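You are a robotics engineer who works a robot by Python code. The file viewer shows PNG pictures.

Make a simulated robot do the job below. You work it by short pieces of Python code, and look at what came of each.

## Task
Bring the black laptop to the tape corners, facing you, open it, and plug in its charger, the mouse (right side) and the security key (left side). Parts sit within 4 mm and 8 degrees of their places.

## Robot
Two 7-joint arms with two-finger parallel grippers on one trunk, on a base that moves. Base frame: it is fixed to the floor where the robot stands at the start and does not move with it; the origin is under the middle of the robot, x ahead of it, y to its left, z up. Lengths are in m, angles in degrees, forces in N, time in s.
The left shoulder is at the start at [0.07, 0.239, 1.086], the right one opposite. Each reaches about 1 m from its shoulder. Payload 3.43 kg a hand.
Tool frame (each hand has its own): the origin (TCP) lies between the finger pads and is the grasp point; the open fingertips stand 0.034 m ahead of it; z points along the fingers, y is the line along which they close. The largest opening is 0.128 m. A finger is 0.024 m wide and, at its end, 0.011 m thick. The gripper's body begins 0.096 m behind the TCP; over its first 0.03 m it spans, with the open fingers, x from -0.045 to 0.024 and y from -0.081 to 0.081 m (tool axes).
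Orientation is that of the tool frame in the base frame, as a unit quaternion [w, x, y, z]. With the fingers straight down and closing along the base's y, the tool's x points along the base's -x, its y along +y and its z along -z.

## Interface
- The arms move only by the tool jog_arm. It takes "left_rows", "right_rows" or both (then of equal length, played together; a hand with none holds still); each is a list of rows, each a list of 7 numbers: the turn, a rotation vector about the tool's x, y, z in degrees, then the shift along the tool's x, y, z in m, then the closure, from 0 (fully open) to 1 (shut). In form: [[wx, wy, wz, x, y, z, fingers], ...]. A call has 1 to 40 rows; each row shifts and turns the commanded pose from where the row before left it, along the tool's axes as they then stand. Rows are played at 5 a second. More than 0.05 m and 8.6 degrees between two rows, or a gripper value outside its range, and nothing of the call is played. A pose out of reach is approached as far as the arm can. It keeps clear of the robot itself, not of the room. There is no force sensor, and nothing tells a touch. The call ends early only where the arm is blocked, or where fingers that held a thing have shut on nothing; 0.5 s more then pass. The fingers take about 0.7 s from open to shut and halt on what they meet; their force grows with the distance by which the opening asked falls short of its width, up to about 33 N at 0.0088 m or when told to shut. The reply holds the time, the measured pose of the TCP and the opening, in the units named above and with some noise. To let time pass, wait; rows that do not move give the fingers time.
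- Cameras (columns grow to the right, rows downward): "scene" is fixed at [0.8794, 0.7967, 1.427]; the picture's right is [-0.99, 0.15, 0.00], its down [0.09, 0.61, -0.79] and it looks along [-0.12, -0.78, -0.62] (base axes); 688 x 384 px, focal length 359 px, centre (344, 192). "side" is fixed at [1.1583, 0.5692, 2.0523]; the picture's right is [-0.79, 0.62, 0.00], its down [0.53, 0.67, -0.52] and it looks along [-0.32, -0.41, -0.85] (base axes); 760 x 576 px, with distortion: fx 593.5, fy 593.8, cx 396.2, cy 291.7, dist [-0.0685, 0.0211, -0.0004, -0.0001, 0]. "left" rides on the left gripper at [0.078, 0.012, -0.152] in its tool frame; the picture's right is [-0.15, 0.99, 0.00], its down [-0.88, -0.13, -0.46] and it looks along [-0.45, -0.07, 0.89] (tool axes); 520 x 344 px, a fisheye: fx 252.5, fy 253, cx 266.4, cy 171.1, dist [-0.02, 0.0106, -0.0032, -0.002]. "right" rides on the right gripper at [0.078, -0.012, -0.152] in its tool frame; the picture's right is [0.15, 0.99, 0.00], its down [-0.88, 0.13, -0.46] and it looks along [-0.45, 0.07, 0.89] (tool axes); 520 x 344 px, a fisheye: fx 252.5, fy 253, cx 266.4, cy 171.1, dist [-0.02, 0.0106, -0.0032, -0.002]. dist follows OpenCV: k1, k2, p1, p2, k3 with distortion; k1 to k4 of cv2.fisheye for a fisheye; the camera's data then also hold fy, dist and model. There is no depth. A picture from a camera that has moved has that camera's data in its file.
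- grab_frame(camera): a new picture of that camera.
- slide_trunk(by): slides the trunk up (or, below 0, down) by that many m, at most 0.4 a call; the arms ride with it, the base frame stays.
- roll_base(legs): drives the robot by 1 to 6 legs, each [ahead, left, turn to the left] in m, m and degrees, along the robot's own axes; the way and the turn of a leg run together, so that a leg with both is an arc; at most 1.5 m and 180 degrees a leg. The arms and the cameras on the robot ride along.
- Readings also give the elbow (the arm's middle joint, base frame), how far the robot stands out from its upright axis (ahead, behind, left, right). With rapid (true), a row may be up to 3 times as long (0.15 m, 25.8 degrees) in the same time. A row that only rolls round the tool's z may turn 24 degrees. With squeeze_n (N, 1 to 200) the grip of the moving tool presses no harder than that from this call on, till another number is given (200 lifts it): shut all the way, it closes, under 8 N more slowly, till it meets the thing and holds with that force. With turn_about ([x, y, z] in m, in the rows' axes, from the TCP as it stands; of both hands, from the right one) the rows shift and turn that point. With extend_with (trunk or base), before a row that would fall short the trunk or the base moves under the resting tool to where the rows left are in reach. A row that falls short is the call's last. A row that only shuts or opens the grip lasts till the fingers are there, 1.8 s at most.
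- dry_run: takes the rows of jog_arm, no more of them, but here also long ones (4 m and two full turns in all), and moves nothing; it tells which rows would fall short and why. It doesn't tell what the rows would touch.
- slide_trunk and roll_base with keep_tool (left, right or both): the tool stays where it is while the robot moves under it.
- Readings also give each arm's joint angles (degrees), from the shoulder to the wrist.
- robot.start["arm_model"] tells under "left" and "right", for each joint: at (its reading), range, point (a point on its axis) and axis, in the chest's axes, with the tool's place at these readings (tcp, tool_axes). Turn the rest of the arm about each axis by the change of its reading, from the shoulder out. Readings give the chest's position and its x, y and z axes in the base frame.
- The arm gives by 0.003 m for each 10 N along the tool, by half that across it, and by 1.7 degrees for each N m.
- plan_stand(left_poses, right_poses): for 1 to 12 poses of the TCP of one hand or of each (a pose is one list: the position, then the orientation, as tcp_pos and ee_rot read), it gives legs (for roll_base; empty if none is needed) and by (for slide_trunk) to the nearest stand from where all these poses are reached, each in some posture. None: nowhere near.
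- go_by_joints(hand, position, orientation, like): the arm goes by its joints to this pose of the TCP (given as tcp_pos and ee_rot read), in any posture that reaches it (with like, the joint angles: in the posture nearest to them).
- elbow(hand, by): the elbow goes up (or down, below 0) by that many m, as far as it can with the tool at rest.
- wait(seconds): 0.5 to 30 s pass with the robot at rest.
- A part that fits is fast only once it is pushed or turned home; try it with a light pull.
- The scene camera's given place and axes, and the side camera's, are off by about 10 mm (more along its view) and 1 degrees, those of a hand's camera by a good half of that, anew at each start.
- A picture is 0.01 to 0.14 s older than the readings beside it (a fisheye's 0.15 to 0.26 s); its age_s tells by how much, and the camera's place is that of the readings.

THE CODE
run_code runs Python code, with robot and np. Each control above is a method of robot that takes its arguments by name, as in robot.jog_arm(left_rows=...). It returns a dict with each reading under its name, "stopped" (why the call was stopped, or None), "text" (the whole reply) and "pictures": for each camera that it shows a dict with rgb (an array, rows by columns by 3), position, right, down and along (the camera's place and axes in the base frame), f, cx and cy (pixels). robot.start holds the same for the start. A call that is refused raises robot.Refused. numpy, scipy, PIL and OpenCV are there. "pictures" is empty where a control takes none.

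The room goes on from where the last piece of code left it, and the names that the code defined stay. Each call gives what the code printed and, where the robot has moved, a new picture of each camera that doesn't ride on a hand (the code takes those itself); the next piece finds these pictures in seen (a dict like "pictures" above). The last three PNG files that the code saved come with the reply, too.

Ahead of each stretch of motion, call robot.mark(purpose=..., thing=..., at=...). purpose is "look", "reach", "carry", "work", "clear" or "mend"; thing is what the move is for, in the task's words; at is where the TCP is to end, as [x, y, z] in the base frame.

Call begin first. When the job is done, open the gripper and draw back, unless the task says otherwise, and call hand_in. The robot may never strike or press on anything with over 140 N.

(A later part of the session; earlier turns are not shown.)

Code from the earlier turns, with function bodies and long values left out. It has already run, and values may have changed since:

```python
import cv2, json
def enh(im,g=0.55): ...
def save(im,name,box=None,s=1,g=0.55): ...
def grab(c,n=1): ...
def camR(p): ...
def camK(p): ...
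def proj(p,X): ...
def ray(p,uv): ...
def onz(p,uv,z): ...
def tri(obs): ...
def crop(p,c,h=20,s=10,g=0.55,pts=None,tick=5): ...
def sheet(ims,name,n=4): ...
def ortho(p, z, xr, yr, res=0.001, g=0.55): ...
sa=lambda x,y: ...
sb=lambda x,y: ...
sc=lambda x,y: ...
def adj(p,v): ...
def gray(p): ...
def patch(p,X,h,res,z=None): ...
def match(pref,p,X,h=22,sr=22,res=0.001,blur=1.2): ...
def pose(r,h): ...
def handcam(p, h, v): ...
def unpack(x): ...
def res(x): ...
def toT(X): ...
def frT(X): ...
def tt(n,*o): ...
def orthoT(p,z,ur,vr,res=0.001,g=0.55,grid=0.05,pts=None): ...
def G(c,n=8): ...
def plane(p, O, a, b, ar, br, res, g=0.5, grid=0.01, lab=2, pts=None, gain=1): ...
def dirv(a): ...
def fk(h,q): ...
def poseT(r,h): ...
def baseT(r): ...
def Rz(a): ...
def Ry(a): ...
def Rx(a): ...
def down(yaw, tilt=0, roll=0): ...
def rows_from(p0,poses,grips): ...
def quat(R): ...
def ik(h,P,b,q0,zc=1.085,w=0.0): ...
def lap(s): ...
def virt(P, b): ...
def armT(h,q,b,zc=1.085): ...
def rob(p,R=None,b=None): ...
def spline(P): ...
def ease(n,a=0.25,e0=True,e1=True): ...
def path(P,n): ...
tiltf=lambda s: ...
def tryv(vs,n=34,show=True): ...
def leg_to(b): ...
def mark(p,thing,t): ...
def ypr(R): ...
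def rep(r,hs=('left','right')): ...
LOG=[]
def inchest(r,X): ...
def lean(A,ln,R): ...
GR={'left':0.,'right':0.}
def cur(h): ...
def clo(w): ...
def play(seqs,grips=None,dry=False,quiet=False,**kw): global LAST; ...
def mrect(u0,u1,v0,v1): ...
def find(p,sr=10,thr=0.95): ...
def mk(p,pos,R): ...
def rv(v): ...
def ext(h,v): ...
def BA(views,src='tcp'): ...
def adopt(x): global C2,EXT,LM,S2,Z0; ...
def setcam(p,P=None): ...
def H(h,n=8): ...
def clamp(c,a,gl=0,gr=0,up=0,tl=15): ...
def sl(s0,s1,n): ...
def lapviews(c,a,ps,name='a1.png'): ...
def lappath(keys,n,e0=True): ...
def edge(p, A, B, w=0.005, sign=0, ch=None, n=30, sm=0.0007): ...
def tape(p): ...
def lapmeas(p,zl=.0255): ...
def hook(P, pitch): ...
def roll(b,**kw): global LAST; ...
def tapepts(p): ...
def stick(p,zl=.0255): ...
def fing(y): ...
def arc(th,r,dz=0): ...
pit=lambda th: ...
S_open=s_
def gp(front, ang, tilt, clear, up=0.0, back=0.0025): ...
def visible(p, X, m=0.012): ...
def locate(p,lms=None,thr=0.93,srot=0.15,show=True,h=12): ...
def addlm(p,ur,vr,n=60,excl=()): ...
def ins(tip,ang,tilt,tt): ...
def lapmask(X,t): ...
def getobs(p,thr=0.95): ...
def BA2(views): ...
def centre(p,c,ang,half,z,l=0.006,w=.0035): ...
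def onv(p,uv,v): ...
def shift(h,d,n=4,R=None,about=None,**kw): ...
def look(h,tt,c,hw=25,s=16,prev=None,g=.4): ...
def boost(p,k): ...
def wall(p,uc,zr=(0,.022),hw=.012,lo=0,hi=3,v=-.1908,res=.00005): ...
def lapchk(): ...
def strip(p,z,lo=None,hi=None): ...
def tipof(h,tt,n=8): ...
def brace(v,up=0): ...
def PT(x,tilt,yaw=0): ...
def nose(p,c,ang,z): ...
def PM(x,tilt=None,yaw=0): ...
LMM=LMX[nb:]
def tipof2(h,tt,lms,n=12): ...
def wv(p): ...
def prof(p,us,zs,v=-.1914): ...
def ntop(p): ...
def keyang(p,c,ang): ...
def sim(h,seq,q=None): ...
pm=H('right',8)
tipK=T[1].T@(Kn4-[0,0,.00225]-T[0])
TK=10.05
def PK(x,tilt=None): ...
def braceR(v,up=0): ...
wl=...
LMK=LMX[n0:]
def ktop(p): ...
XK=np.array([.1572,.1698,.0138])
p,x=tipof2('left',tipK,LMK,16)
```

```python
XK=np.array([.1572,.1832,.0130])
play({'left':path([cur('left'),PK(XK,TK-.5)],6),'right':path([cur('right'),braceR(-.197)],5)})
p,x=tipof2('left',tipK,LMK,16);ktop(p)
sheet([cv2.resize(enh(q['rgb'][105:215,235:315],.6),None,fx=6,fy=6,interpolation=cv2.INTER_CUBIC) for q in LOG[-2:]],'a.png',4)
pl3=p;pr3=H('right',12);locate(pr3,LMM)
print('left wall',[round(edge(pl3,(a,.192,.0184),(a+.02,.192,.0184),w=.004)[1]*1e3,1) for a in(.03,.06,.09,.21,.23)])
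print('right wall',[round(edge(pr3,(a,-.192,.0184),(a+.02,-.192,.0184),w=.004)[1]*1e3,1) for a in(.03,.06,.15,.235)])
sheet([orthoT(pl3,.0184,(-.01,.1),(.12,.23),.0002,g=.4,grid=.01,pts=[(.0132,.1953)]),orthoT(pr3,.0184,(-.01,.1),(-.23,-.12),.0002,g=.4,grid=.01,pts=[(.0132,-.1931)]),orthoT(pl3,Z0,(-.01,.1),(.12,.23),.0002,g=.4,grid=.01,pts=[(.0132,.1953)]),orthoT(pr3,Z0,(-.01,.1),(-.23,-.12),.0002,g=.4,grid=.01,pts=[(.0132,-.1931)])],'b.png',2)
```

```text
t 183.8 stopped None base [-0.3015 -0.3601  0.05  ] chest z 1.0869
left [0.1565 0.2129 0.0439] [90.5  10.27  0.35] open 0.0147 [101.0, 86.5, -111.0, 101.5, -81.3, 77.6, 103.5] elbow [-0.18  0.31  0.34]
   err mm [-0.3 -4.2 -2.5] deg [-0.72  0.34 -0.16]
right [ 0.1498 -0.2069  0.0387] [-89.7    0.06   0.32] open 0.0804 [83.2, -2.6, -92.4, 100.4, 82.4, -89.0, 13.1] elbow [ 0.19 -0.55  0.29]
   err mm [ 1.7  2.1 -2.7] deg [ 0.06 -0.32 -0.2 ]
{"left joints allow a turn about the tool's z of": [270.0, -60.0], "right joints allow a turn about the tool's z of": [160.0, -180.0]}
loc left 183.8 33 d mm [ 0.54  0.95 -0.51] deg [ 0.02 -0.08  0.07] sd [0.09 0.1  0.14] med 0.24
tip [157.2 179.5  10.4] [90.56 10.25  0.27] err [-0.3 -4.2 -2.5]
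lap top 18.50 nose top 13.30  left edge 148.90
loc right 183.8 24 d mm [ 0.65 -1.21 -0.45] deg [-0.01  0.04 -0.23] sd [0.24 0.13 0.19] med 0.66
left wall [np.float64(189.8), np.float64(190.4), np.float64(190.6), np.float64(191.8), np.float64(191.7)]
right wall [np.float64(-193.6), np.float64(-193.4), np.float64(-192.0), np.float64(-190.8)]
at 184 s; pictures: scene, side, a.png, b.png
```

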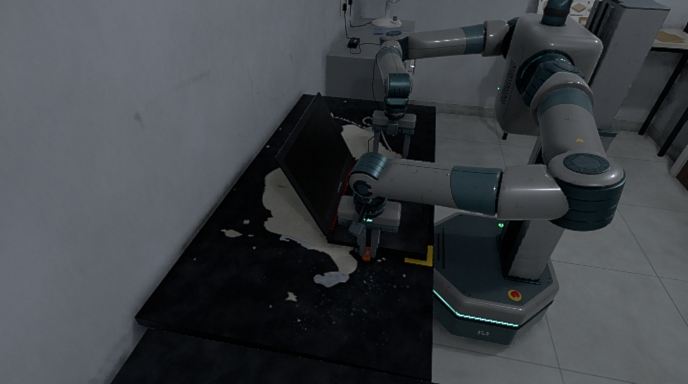

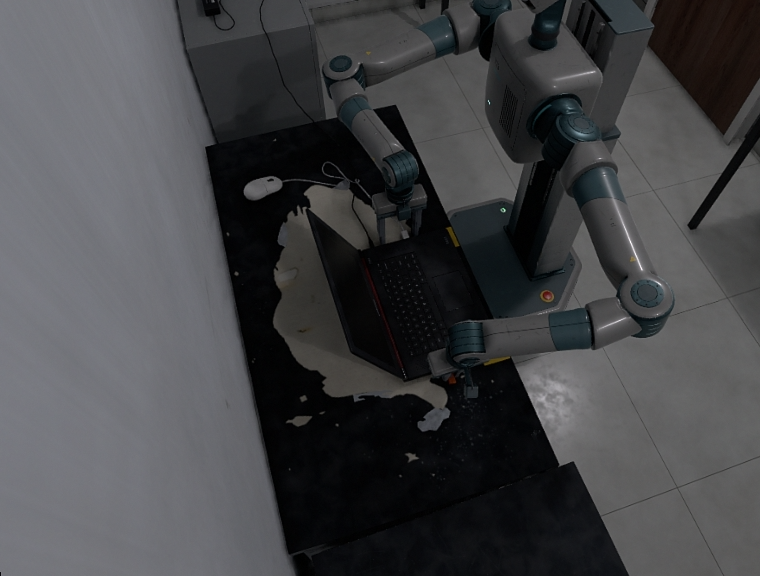

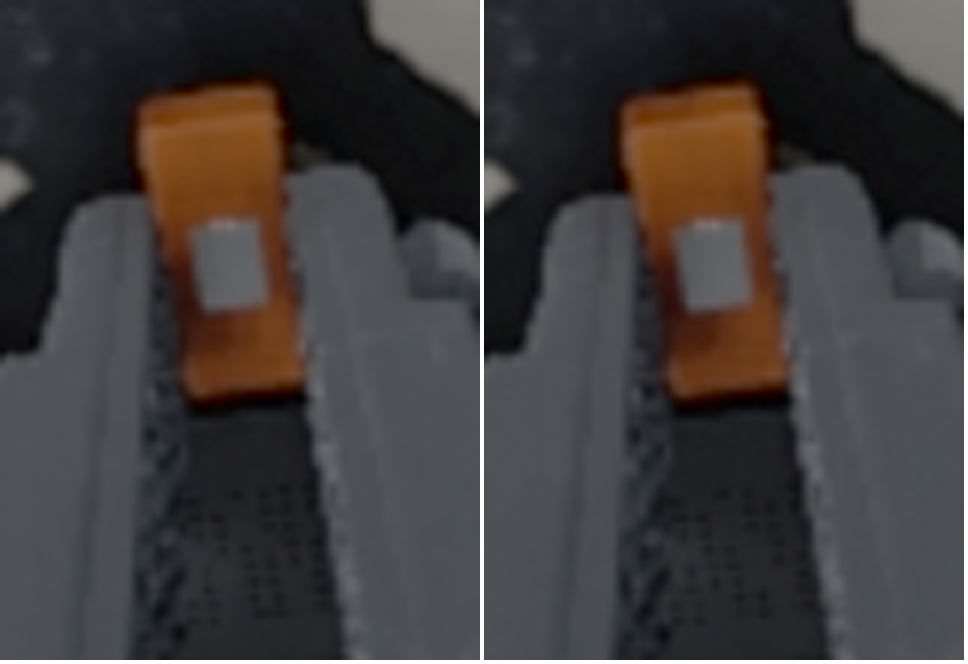

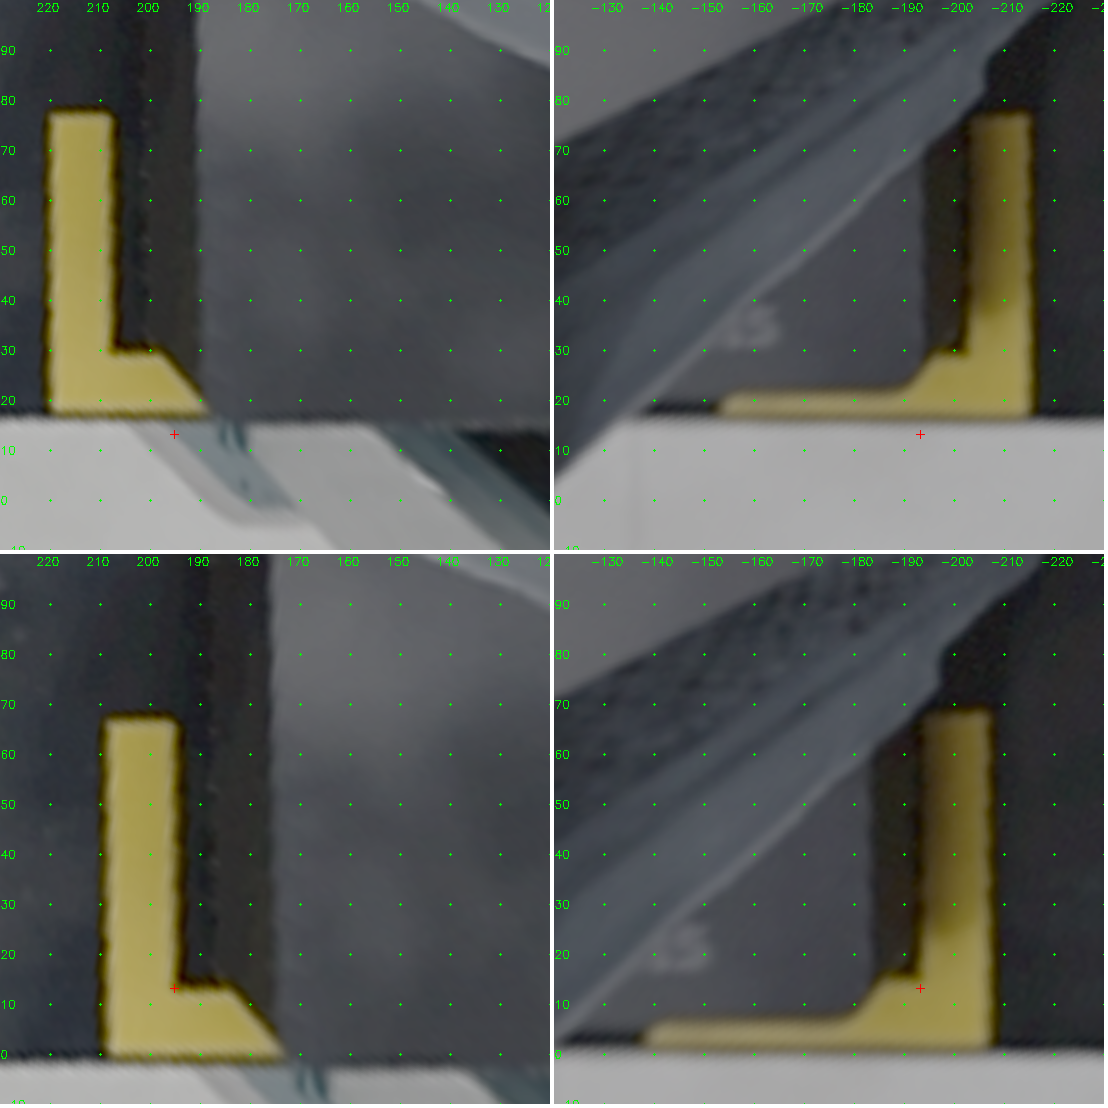

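```python
pc=G('scene',24);ps=G('side',24)
print(toT(pc['position']),toT(ps['position']),toT(pl3['position']),toT(pr3['position']))
sheet([orthoT(q,z,(-.02,.06),(-.23,.23),.0004,g=.35,grid=.01) for q in(pc,ps,S_open) for z in(Z0,.0184)],'a.png',1)
print([(q['name'],q['t'],'true' in q,toT(q['position']).round(2).tolist()) for q in LOG if q['t']<86])
```

```text
[0.0969 0.8116 0.6657] [0.4409 0.6947 1.3048] [0.1623 0.3113 0.1717] [ 0.1551 -0.2872  0.1884]
[('left', 6.2, False, [0.13, 0.06, 0.38]), ('right', 6.2, False, [-0.27, -0.5, 0.38]), ('left', 11.3, False, [0.45, 0.28, 0.24]), ('right', 11.3, True, [0.26, -0.5, 0.3]), ('right', 17.9, True, [0.37, -0.29, 0.31]), ('left', 0, False, [-0.03, -0.09, 0.39]), ('right', 0, False, [-0.03, -0.77, 0.38]), ('right', 22.5, False, [0.19, 0.22, 0.24]), ('left', 25.0, False, [0.44, 0.28, 0.17]), ('right', 25.0, False, [0.2, 0.22, 0.19]), ('left', 30.1, False, [0.25, 0.18, 0.18]), ('right', 30.1, False, [0.25, -0.1, 0.19]), ('left', 34.6, False, [0.1, 0.0, 0.18]), ('right', 34.6, False, [0.4, 0.0, 0.19]), ('left', 36.9, False, [0.08, -0.0, 0.19]), ('right', 36.9, False, [0.37, 0.04, 0.19]), ('left', 38.3, False, [0.07, 0.0, 0.19]), ('right', 38.3, False, [0.36, 0.02, 0.19]), ('left', 43.1, False, [0.04, 0.0, 0.19]), ('right', 43.1, True, [0.39, -0.31, 0.26]), ('left', 45.3, False, [-0.17, -0.15, 0.19]), ('right', 45.3, True, [0.18, -0.46, 0.26]), ('left', 48.0, False, [-0.13, -0.04, 0.18]), ('left', 49.8, False, [-0.06, -0.01, 0.19]), ('left', 51.0, False, [-0.05, -0.01, 0.19]), ('right', 51.0, False, [0.18, -0.46, 0.26]), ('left', 53.7, False, [-0.04, -0.01, 0.21]), ('right', 53.7, False, [0.18, -0.46, 0.26]), ('left', 55.9, False, [0.0, -0.01, 0.32]), ('left', 59.9, True, [0.23, -0.01, 0.45]), ('left', 66.5, False, [-0.04, 0.29, 0.37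]), ('right', 66.5, True, [0.18, -0.45, 0.26]), ('right', 79.4, True, [0.42, -0.29, 0.2]), ('right', 80.8, True, [0.42, -0.29, 0.17]), ('right', 81.3, True, [0.42, -0.29, 0.17]), ('right', 85.5, True, [0.23, -0.35, 0.18])]
at 184 s; pictures: a.png
```

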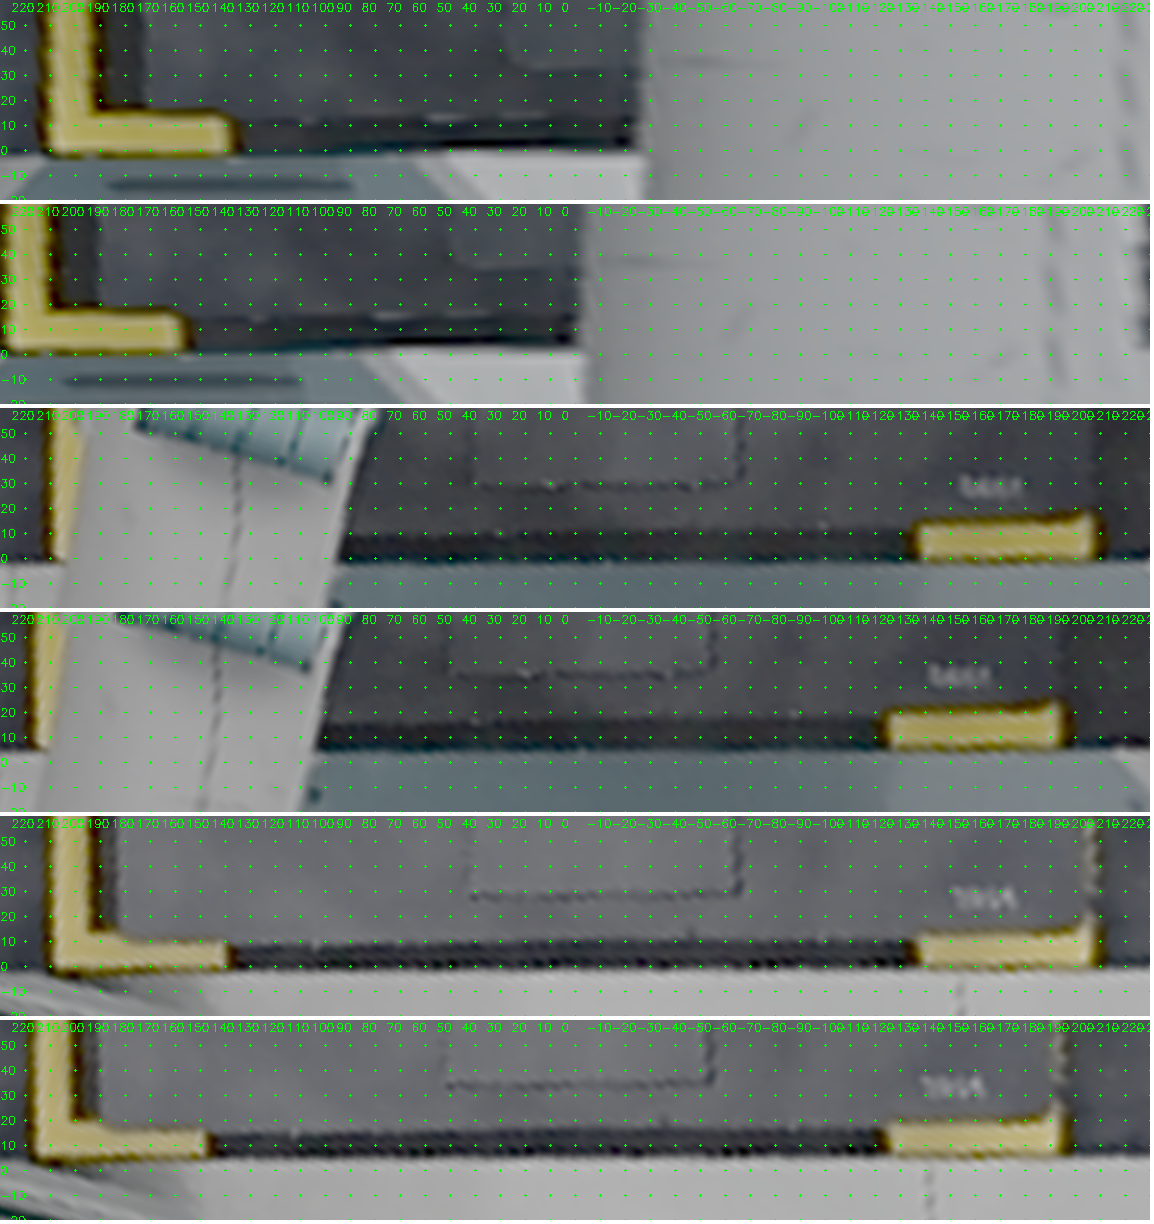

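```python
Ln=PK([.1572,.1785,.0132])
Lend=(np.array([.10,.31,.20]),down(90,5));Rend=(np.array([.08,-.36,.20]),down(-92,0))
mark('clear','security key',Lend[0])
R0=cur('right')
Lp=path([cur('left'),Ln],2)+[Ln]+path([Ln,(Ln[0]+[0,.010,.05],Ln[1]),Lend],10)
Rp=[R0]*3+path([R0,(R0[0]+[0,-.008,.05],R0[1]),Rend],10)
gr={'left':[1,1]+[clo(.04)]*4+list(np.linspace(clo(.04),0,5)),'right':[GR['right']]*8+list(np.linspace(GR['right'],0,4))}
if play({'left':Lp,'right':Rp},gr,dry=True):
    play({'left':Lp,'right':Rp},gr)
    fl=H('left',12);fr=H('right',12);locate(fl);locate(fr)
    sheet([cv2.resize(enh(q['rgb'],.5),None,fx=1.5,fy=1.5,interpolation=cv2.INTER_CUBIC) for q in(fl,fr)],'a.png',2)
    sheet([orthoT(fl,.012,(.11,.26),(.16,.26),.00025,g=.45,grid=.02),orthoT(fr,.012,(.11,.26),(-.26,-.16),.00025,g=.45,grid=.02),orthoT(pm if locate(pm,LMM) else pm,.012,(.11,.26),(-.26,-.16),.00025,g=.4,grid=.02)],'b.png',3)
    pc=G('scene',24);ps=G('side',24)
    for q in(pc,ps): print([round(edge(q,(.017,v,.0184),(.017,v+.05,.0184),w=.005,sm=.0012)[0]*1e3,1) for v in(-.11,-.06,-.025,.02,.07)])
    sheet([orthoT(q,.0184,(-.03,.4),(-.27,.27),.0008,g=.45,grid=.05) for q in(ps,pc)],'c.png',2)
```

```text
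13 rows, max 1.3 0.039 every row is in reach
t 187.3 stopped None base [-0.3015 -0.36    0.05  ] chest z 1.0867
left [0.1002 0.3095 0.197 ] [90.28  5.47  0.19] open 0.1275 [110.8, 93.4, -94.2, 95.7, -84.0, 106.3, 94.1] elbow [-0.23  0.31  0.34]
   err mm [ 0.2 -0.5 -3. ] deg [-0.47  0.19  0.26]
right [ 0.0815 -0.3594  0.1973] [-92.18   0.22   0.29] open 0.128 [95.4, 15.2, -77.9, 128.5, 102.0, -97.1, 26.8] elbow [ 0.19 -0.68  0.39]
   err mm [ 1.5  0.6 -2.7] deg [ 0.21 -0.29 -0.18]
{"left joints allow a turn about the tool's z of": [260.0, -70.0], "right joints allow a turn about the tool's z of": [150.0, -200.0]}
loc left 187.3 58 d mm [ 1.05  1.77 -0.04] deg [-0.02 -0.05 -0.05] sd [0.41 0.49 0.42] med 0.17
loc right 187.3 72 d mm [0.75 0.52 0.52] deg [0.01 0.37 0.02] sd [0.29 0.39 0.46] med 0.42
loc right 157.3 27 d mm [ 0.56 -0.53 -0.18] deg [ 0.02 -0.   -0.2 ] sd [0.21 0.14 0.2 ] med 0.66
[np.float64(17.9), np.float64(16.1), np.float64(16.4), np.float64(14.8), np.float64(14.5)]
[np.float64(17.7), np.float64(18.0), np.float64(17.6), np.float64(15.9), np.float64(15.1)]
at 187 s; pictures: scene, side, a.png, b.png, c.png
```

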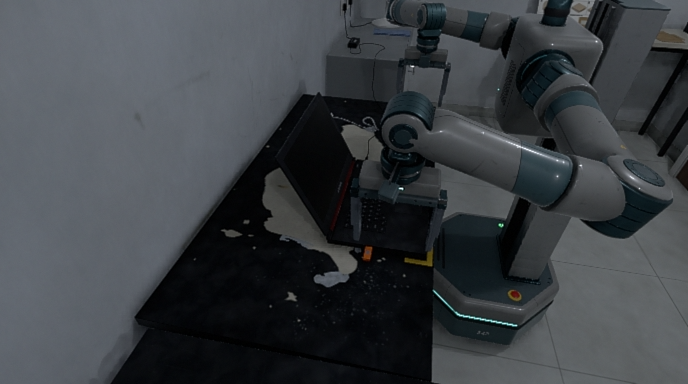

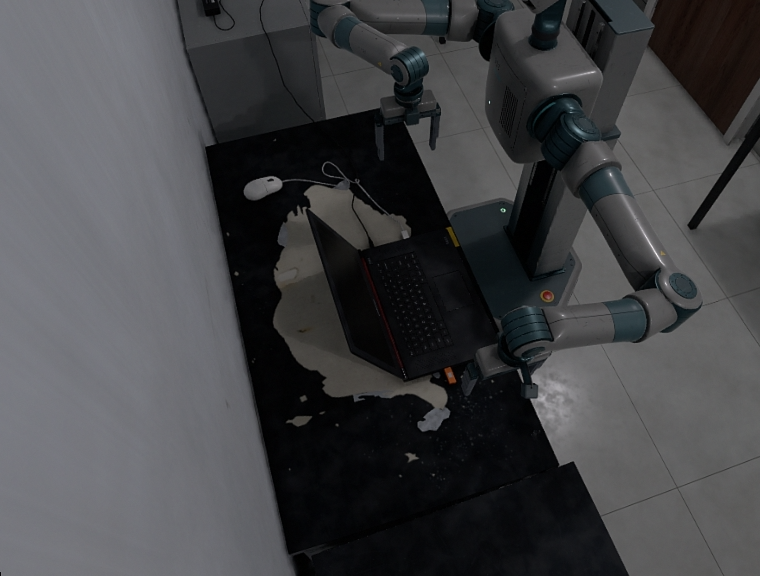

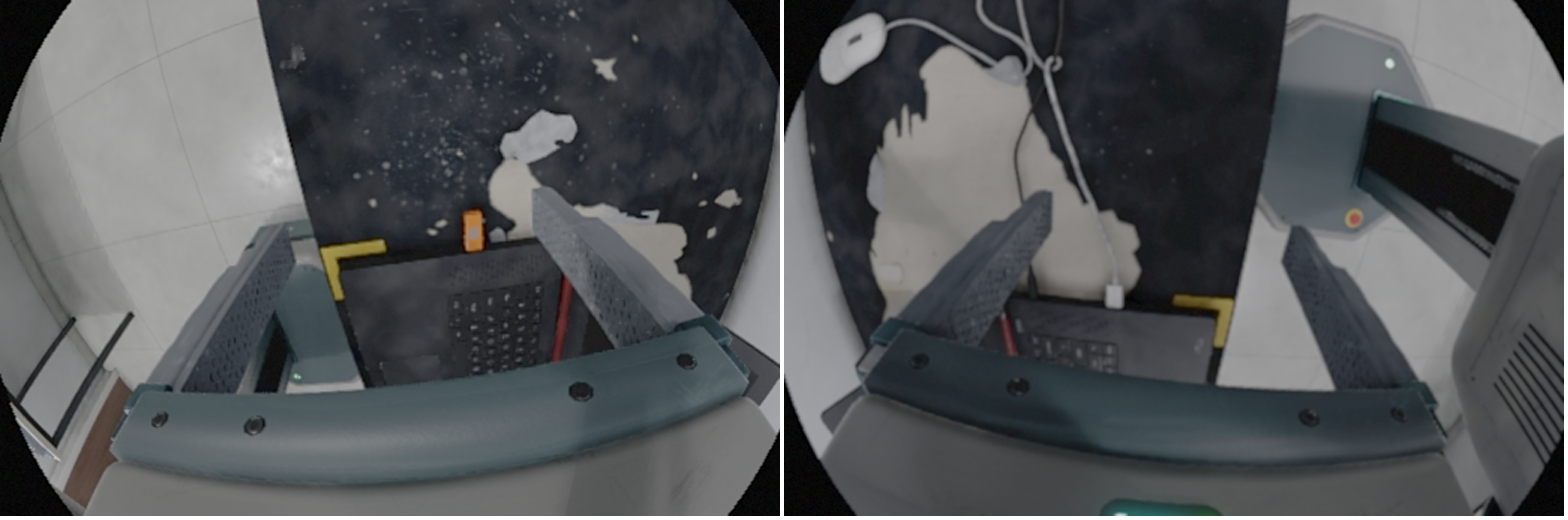

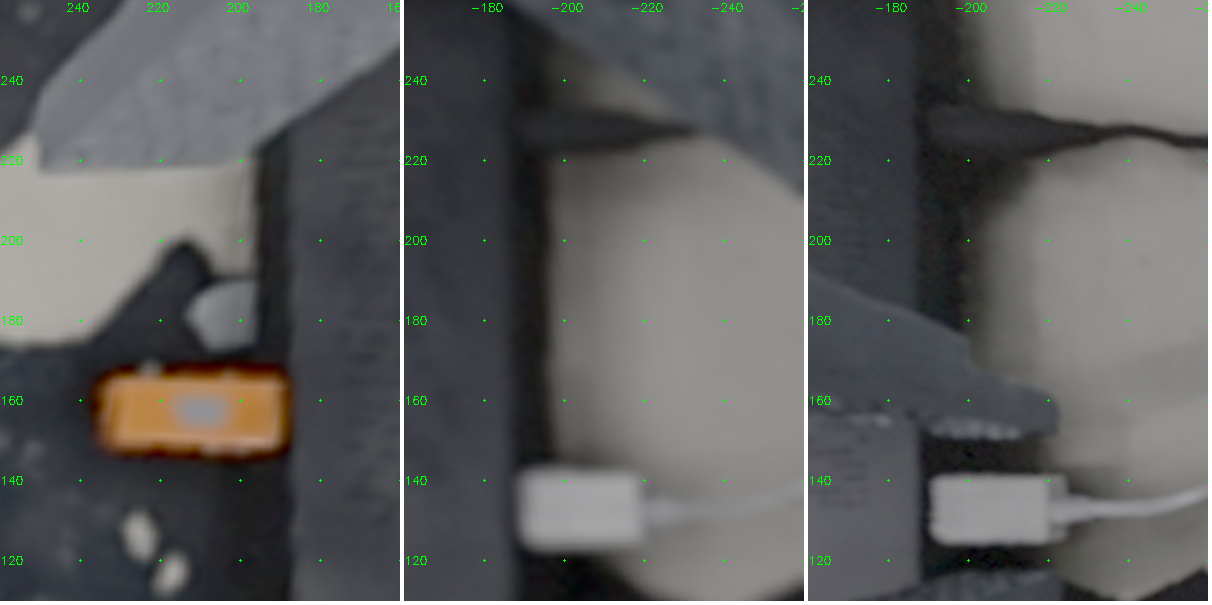

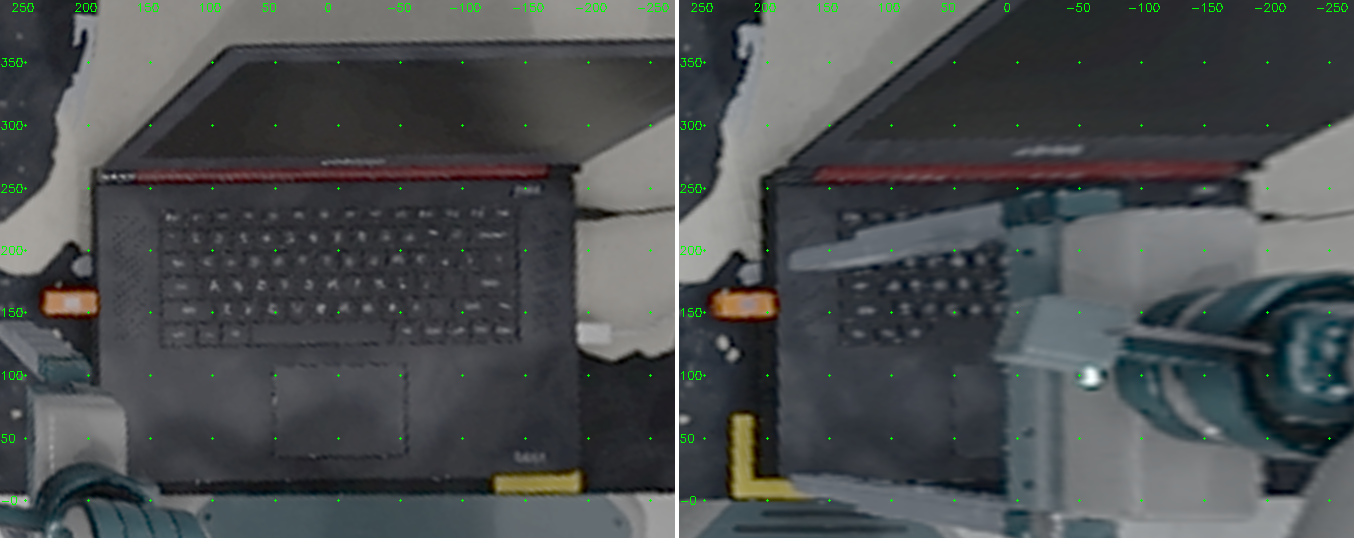

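Request:
hand_in()

```text
Handed in.
```

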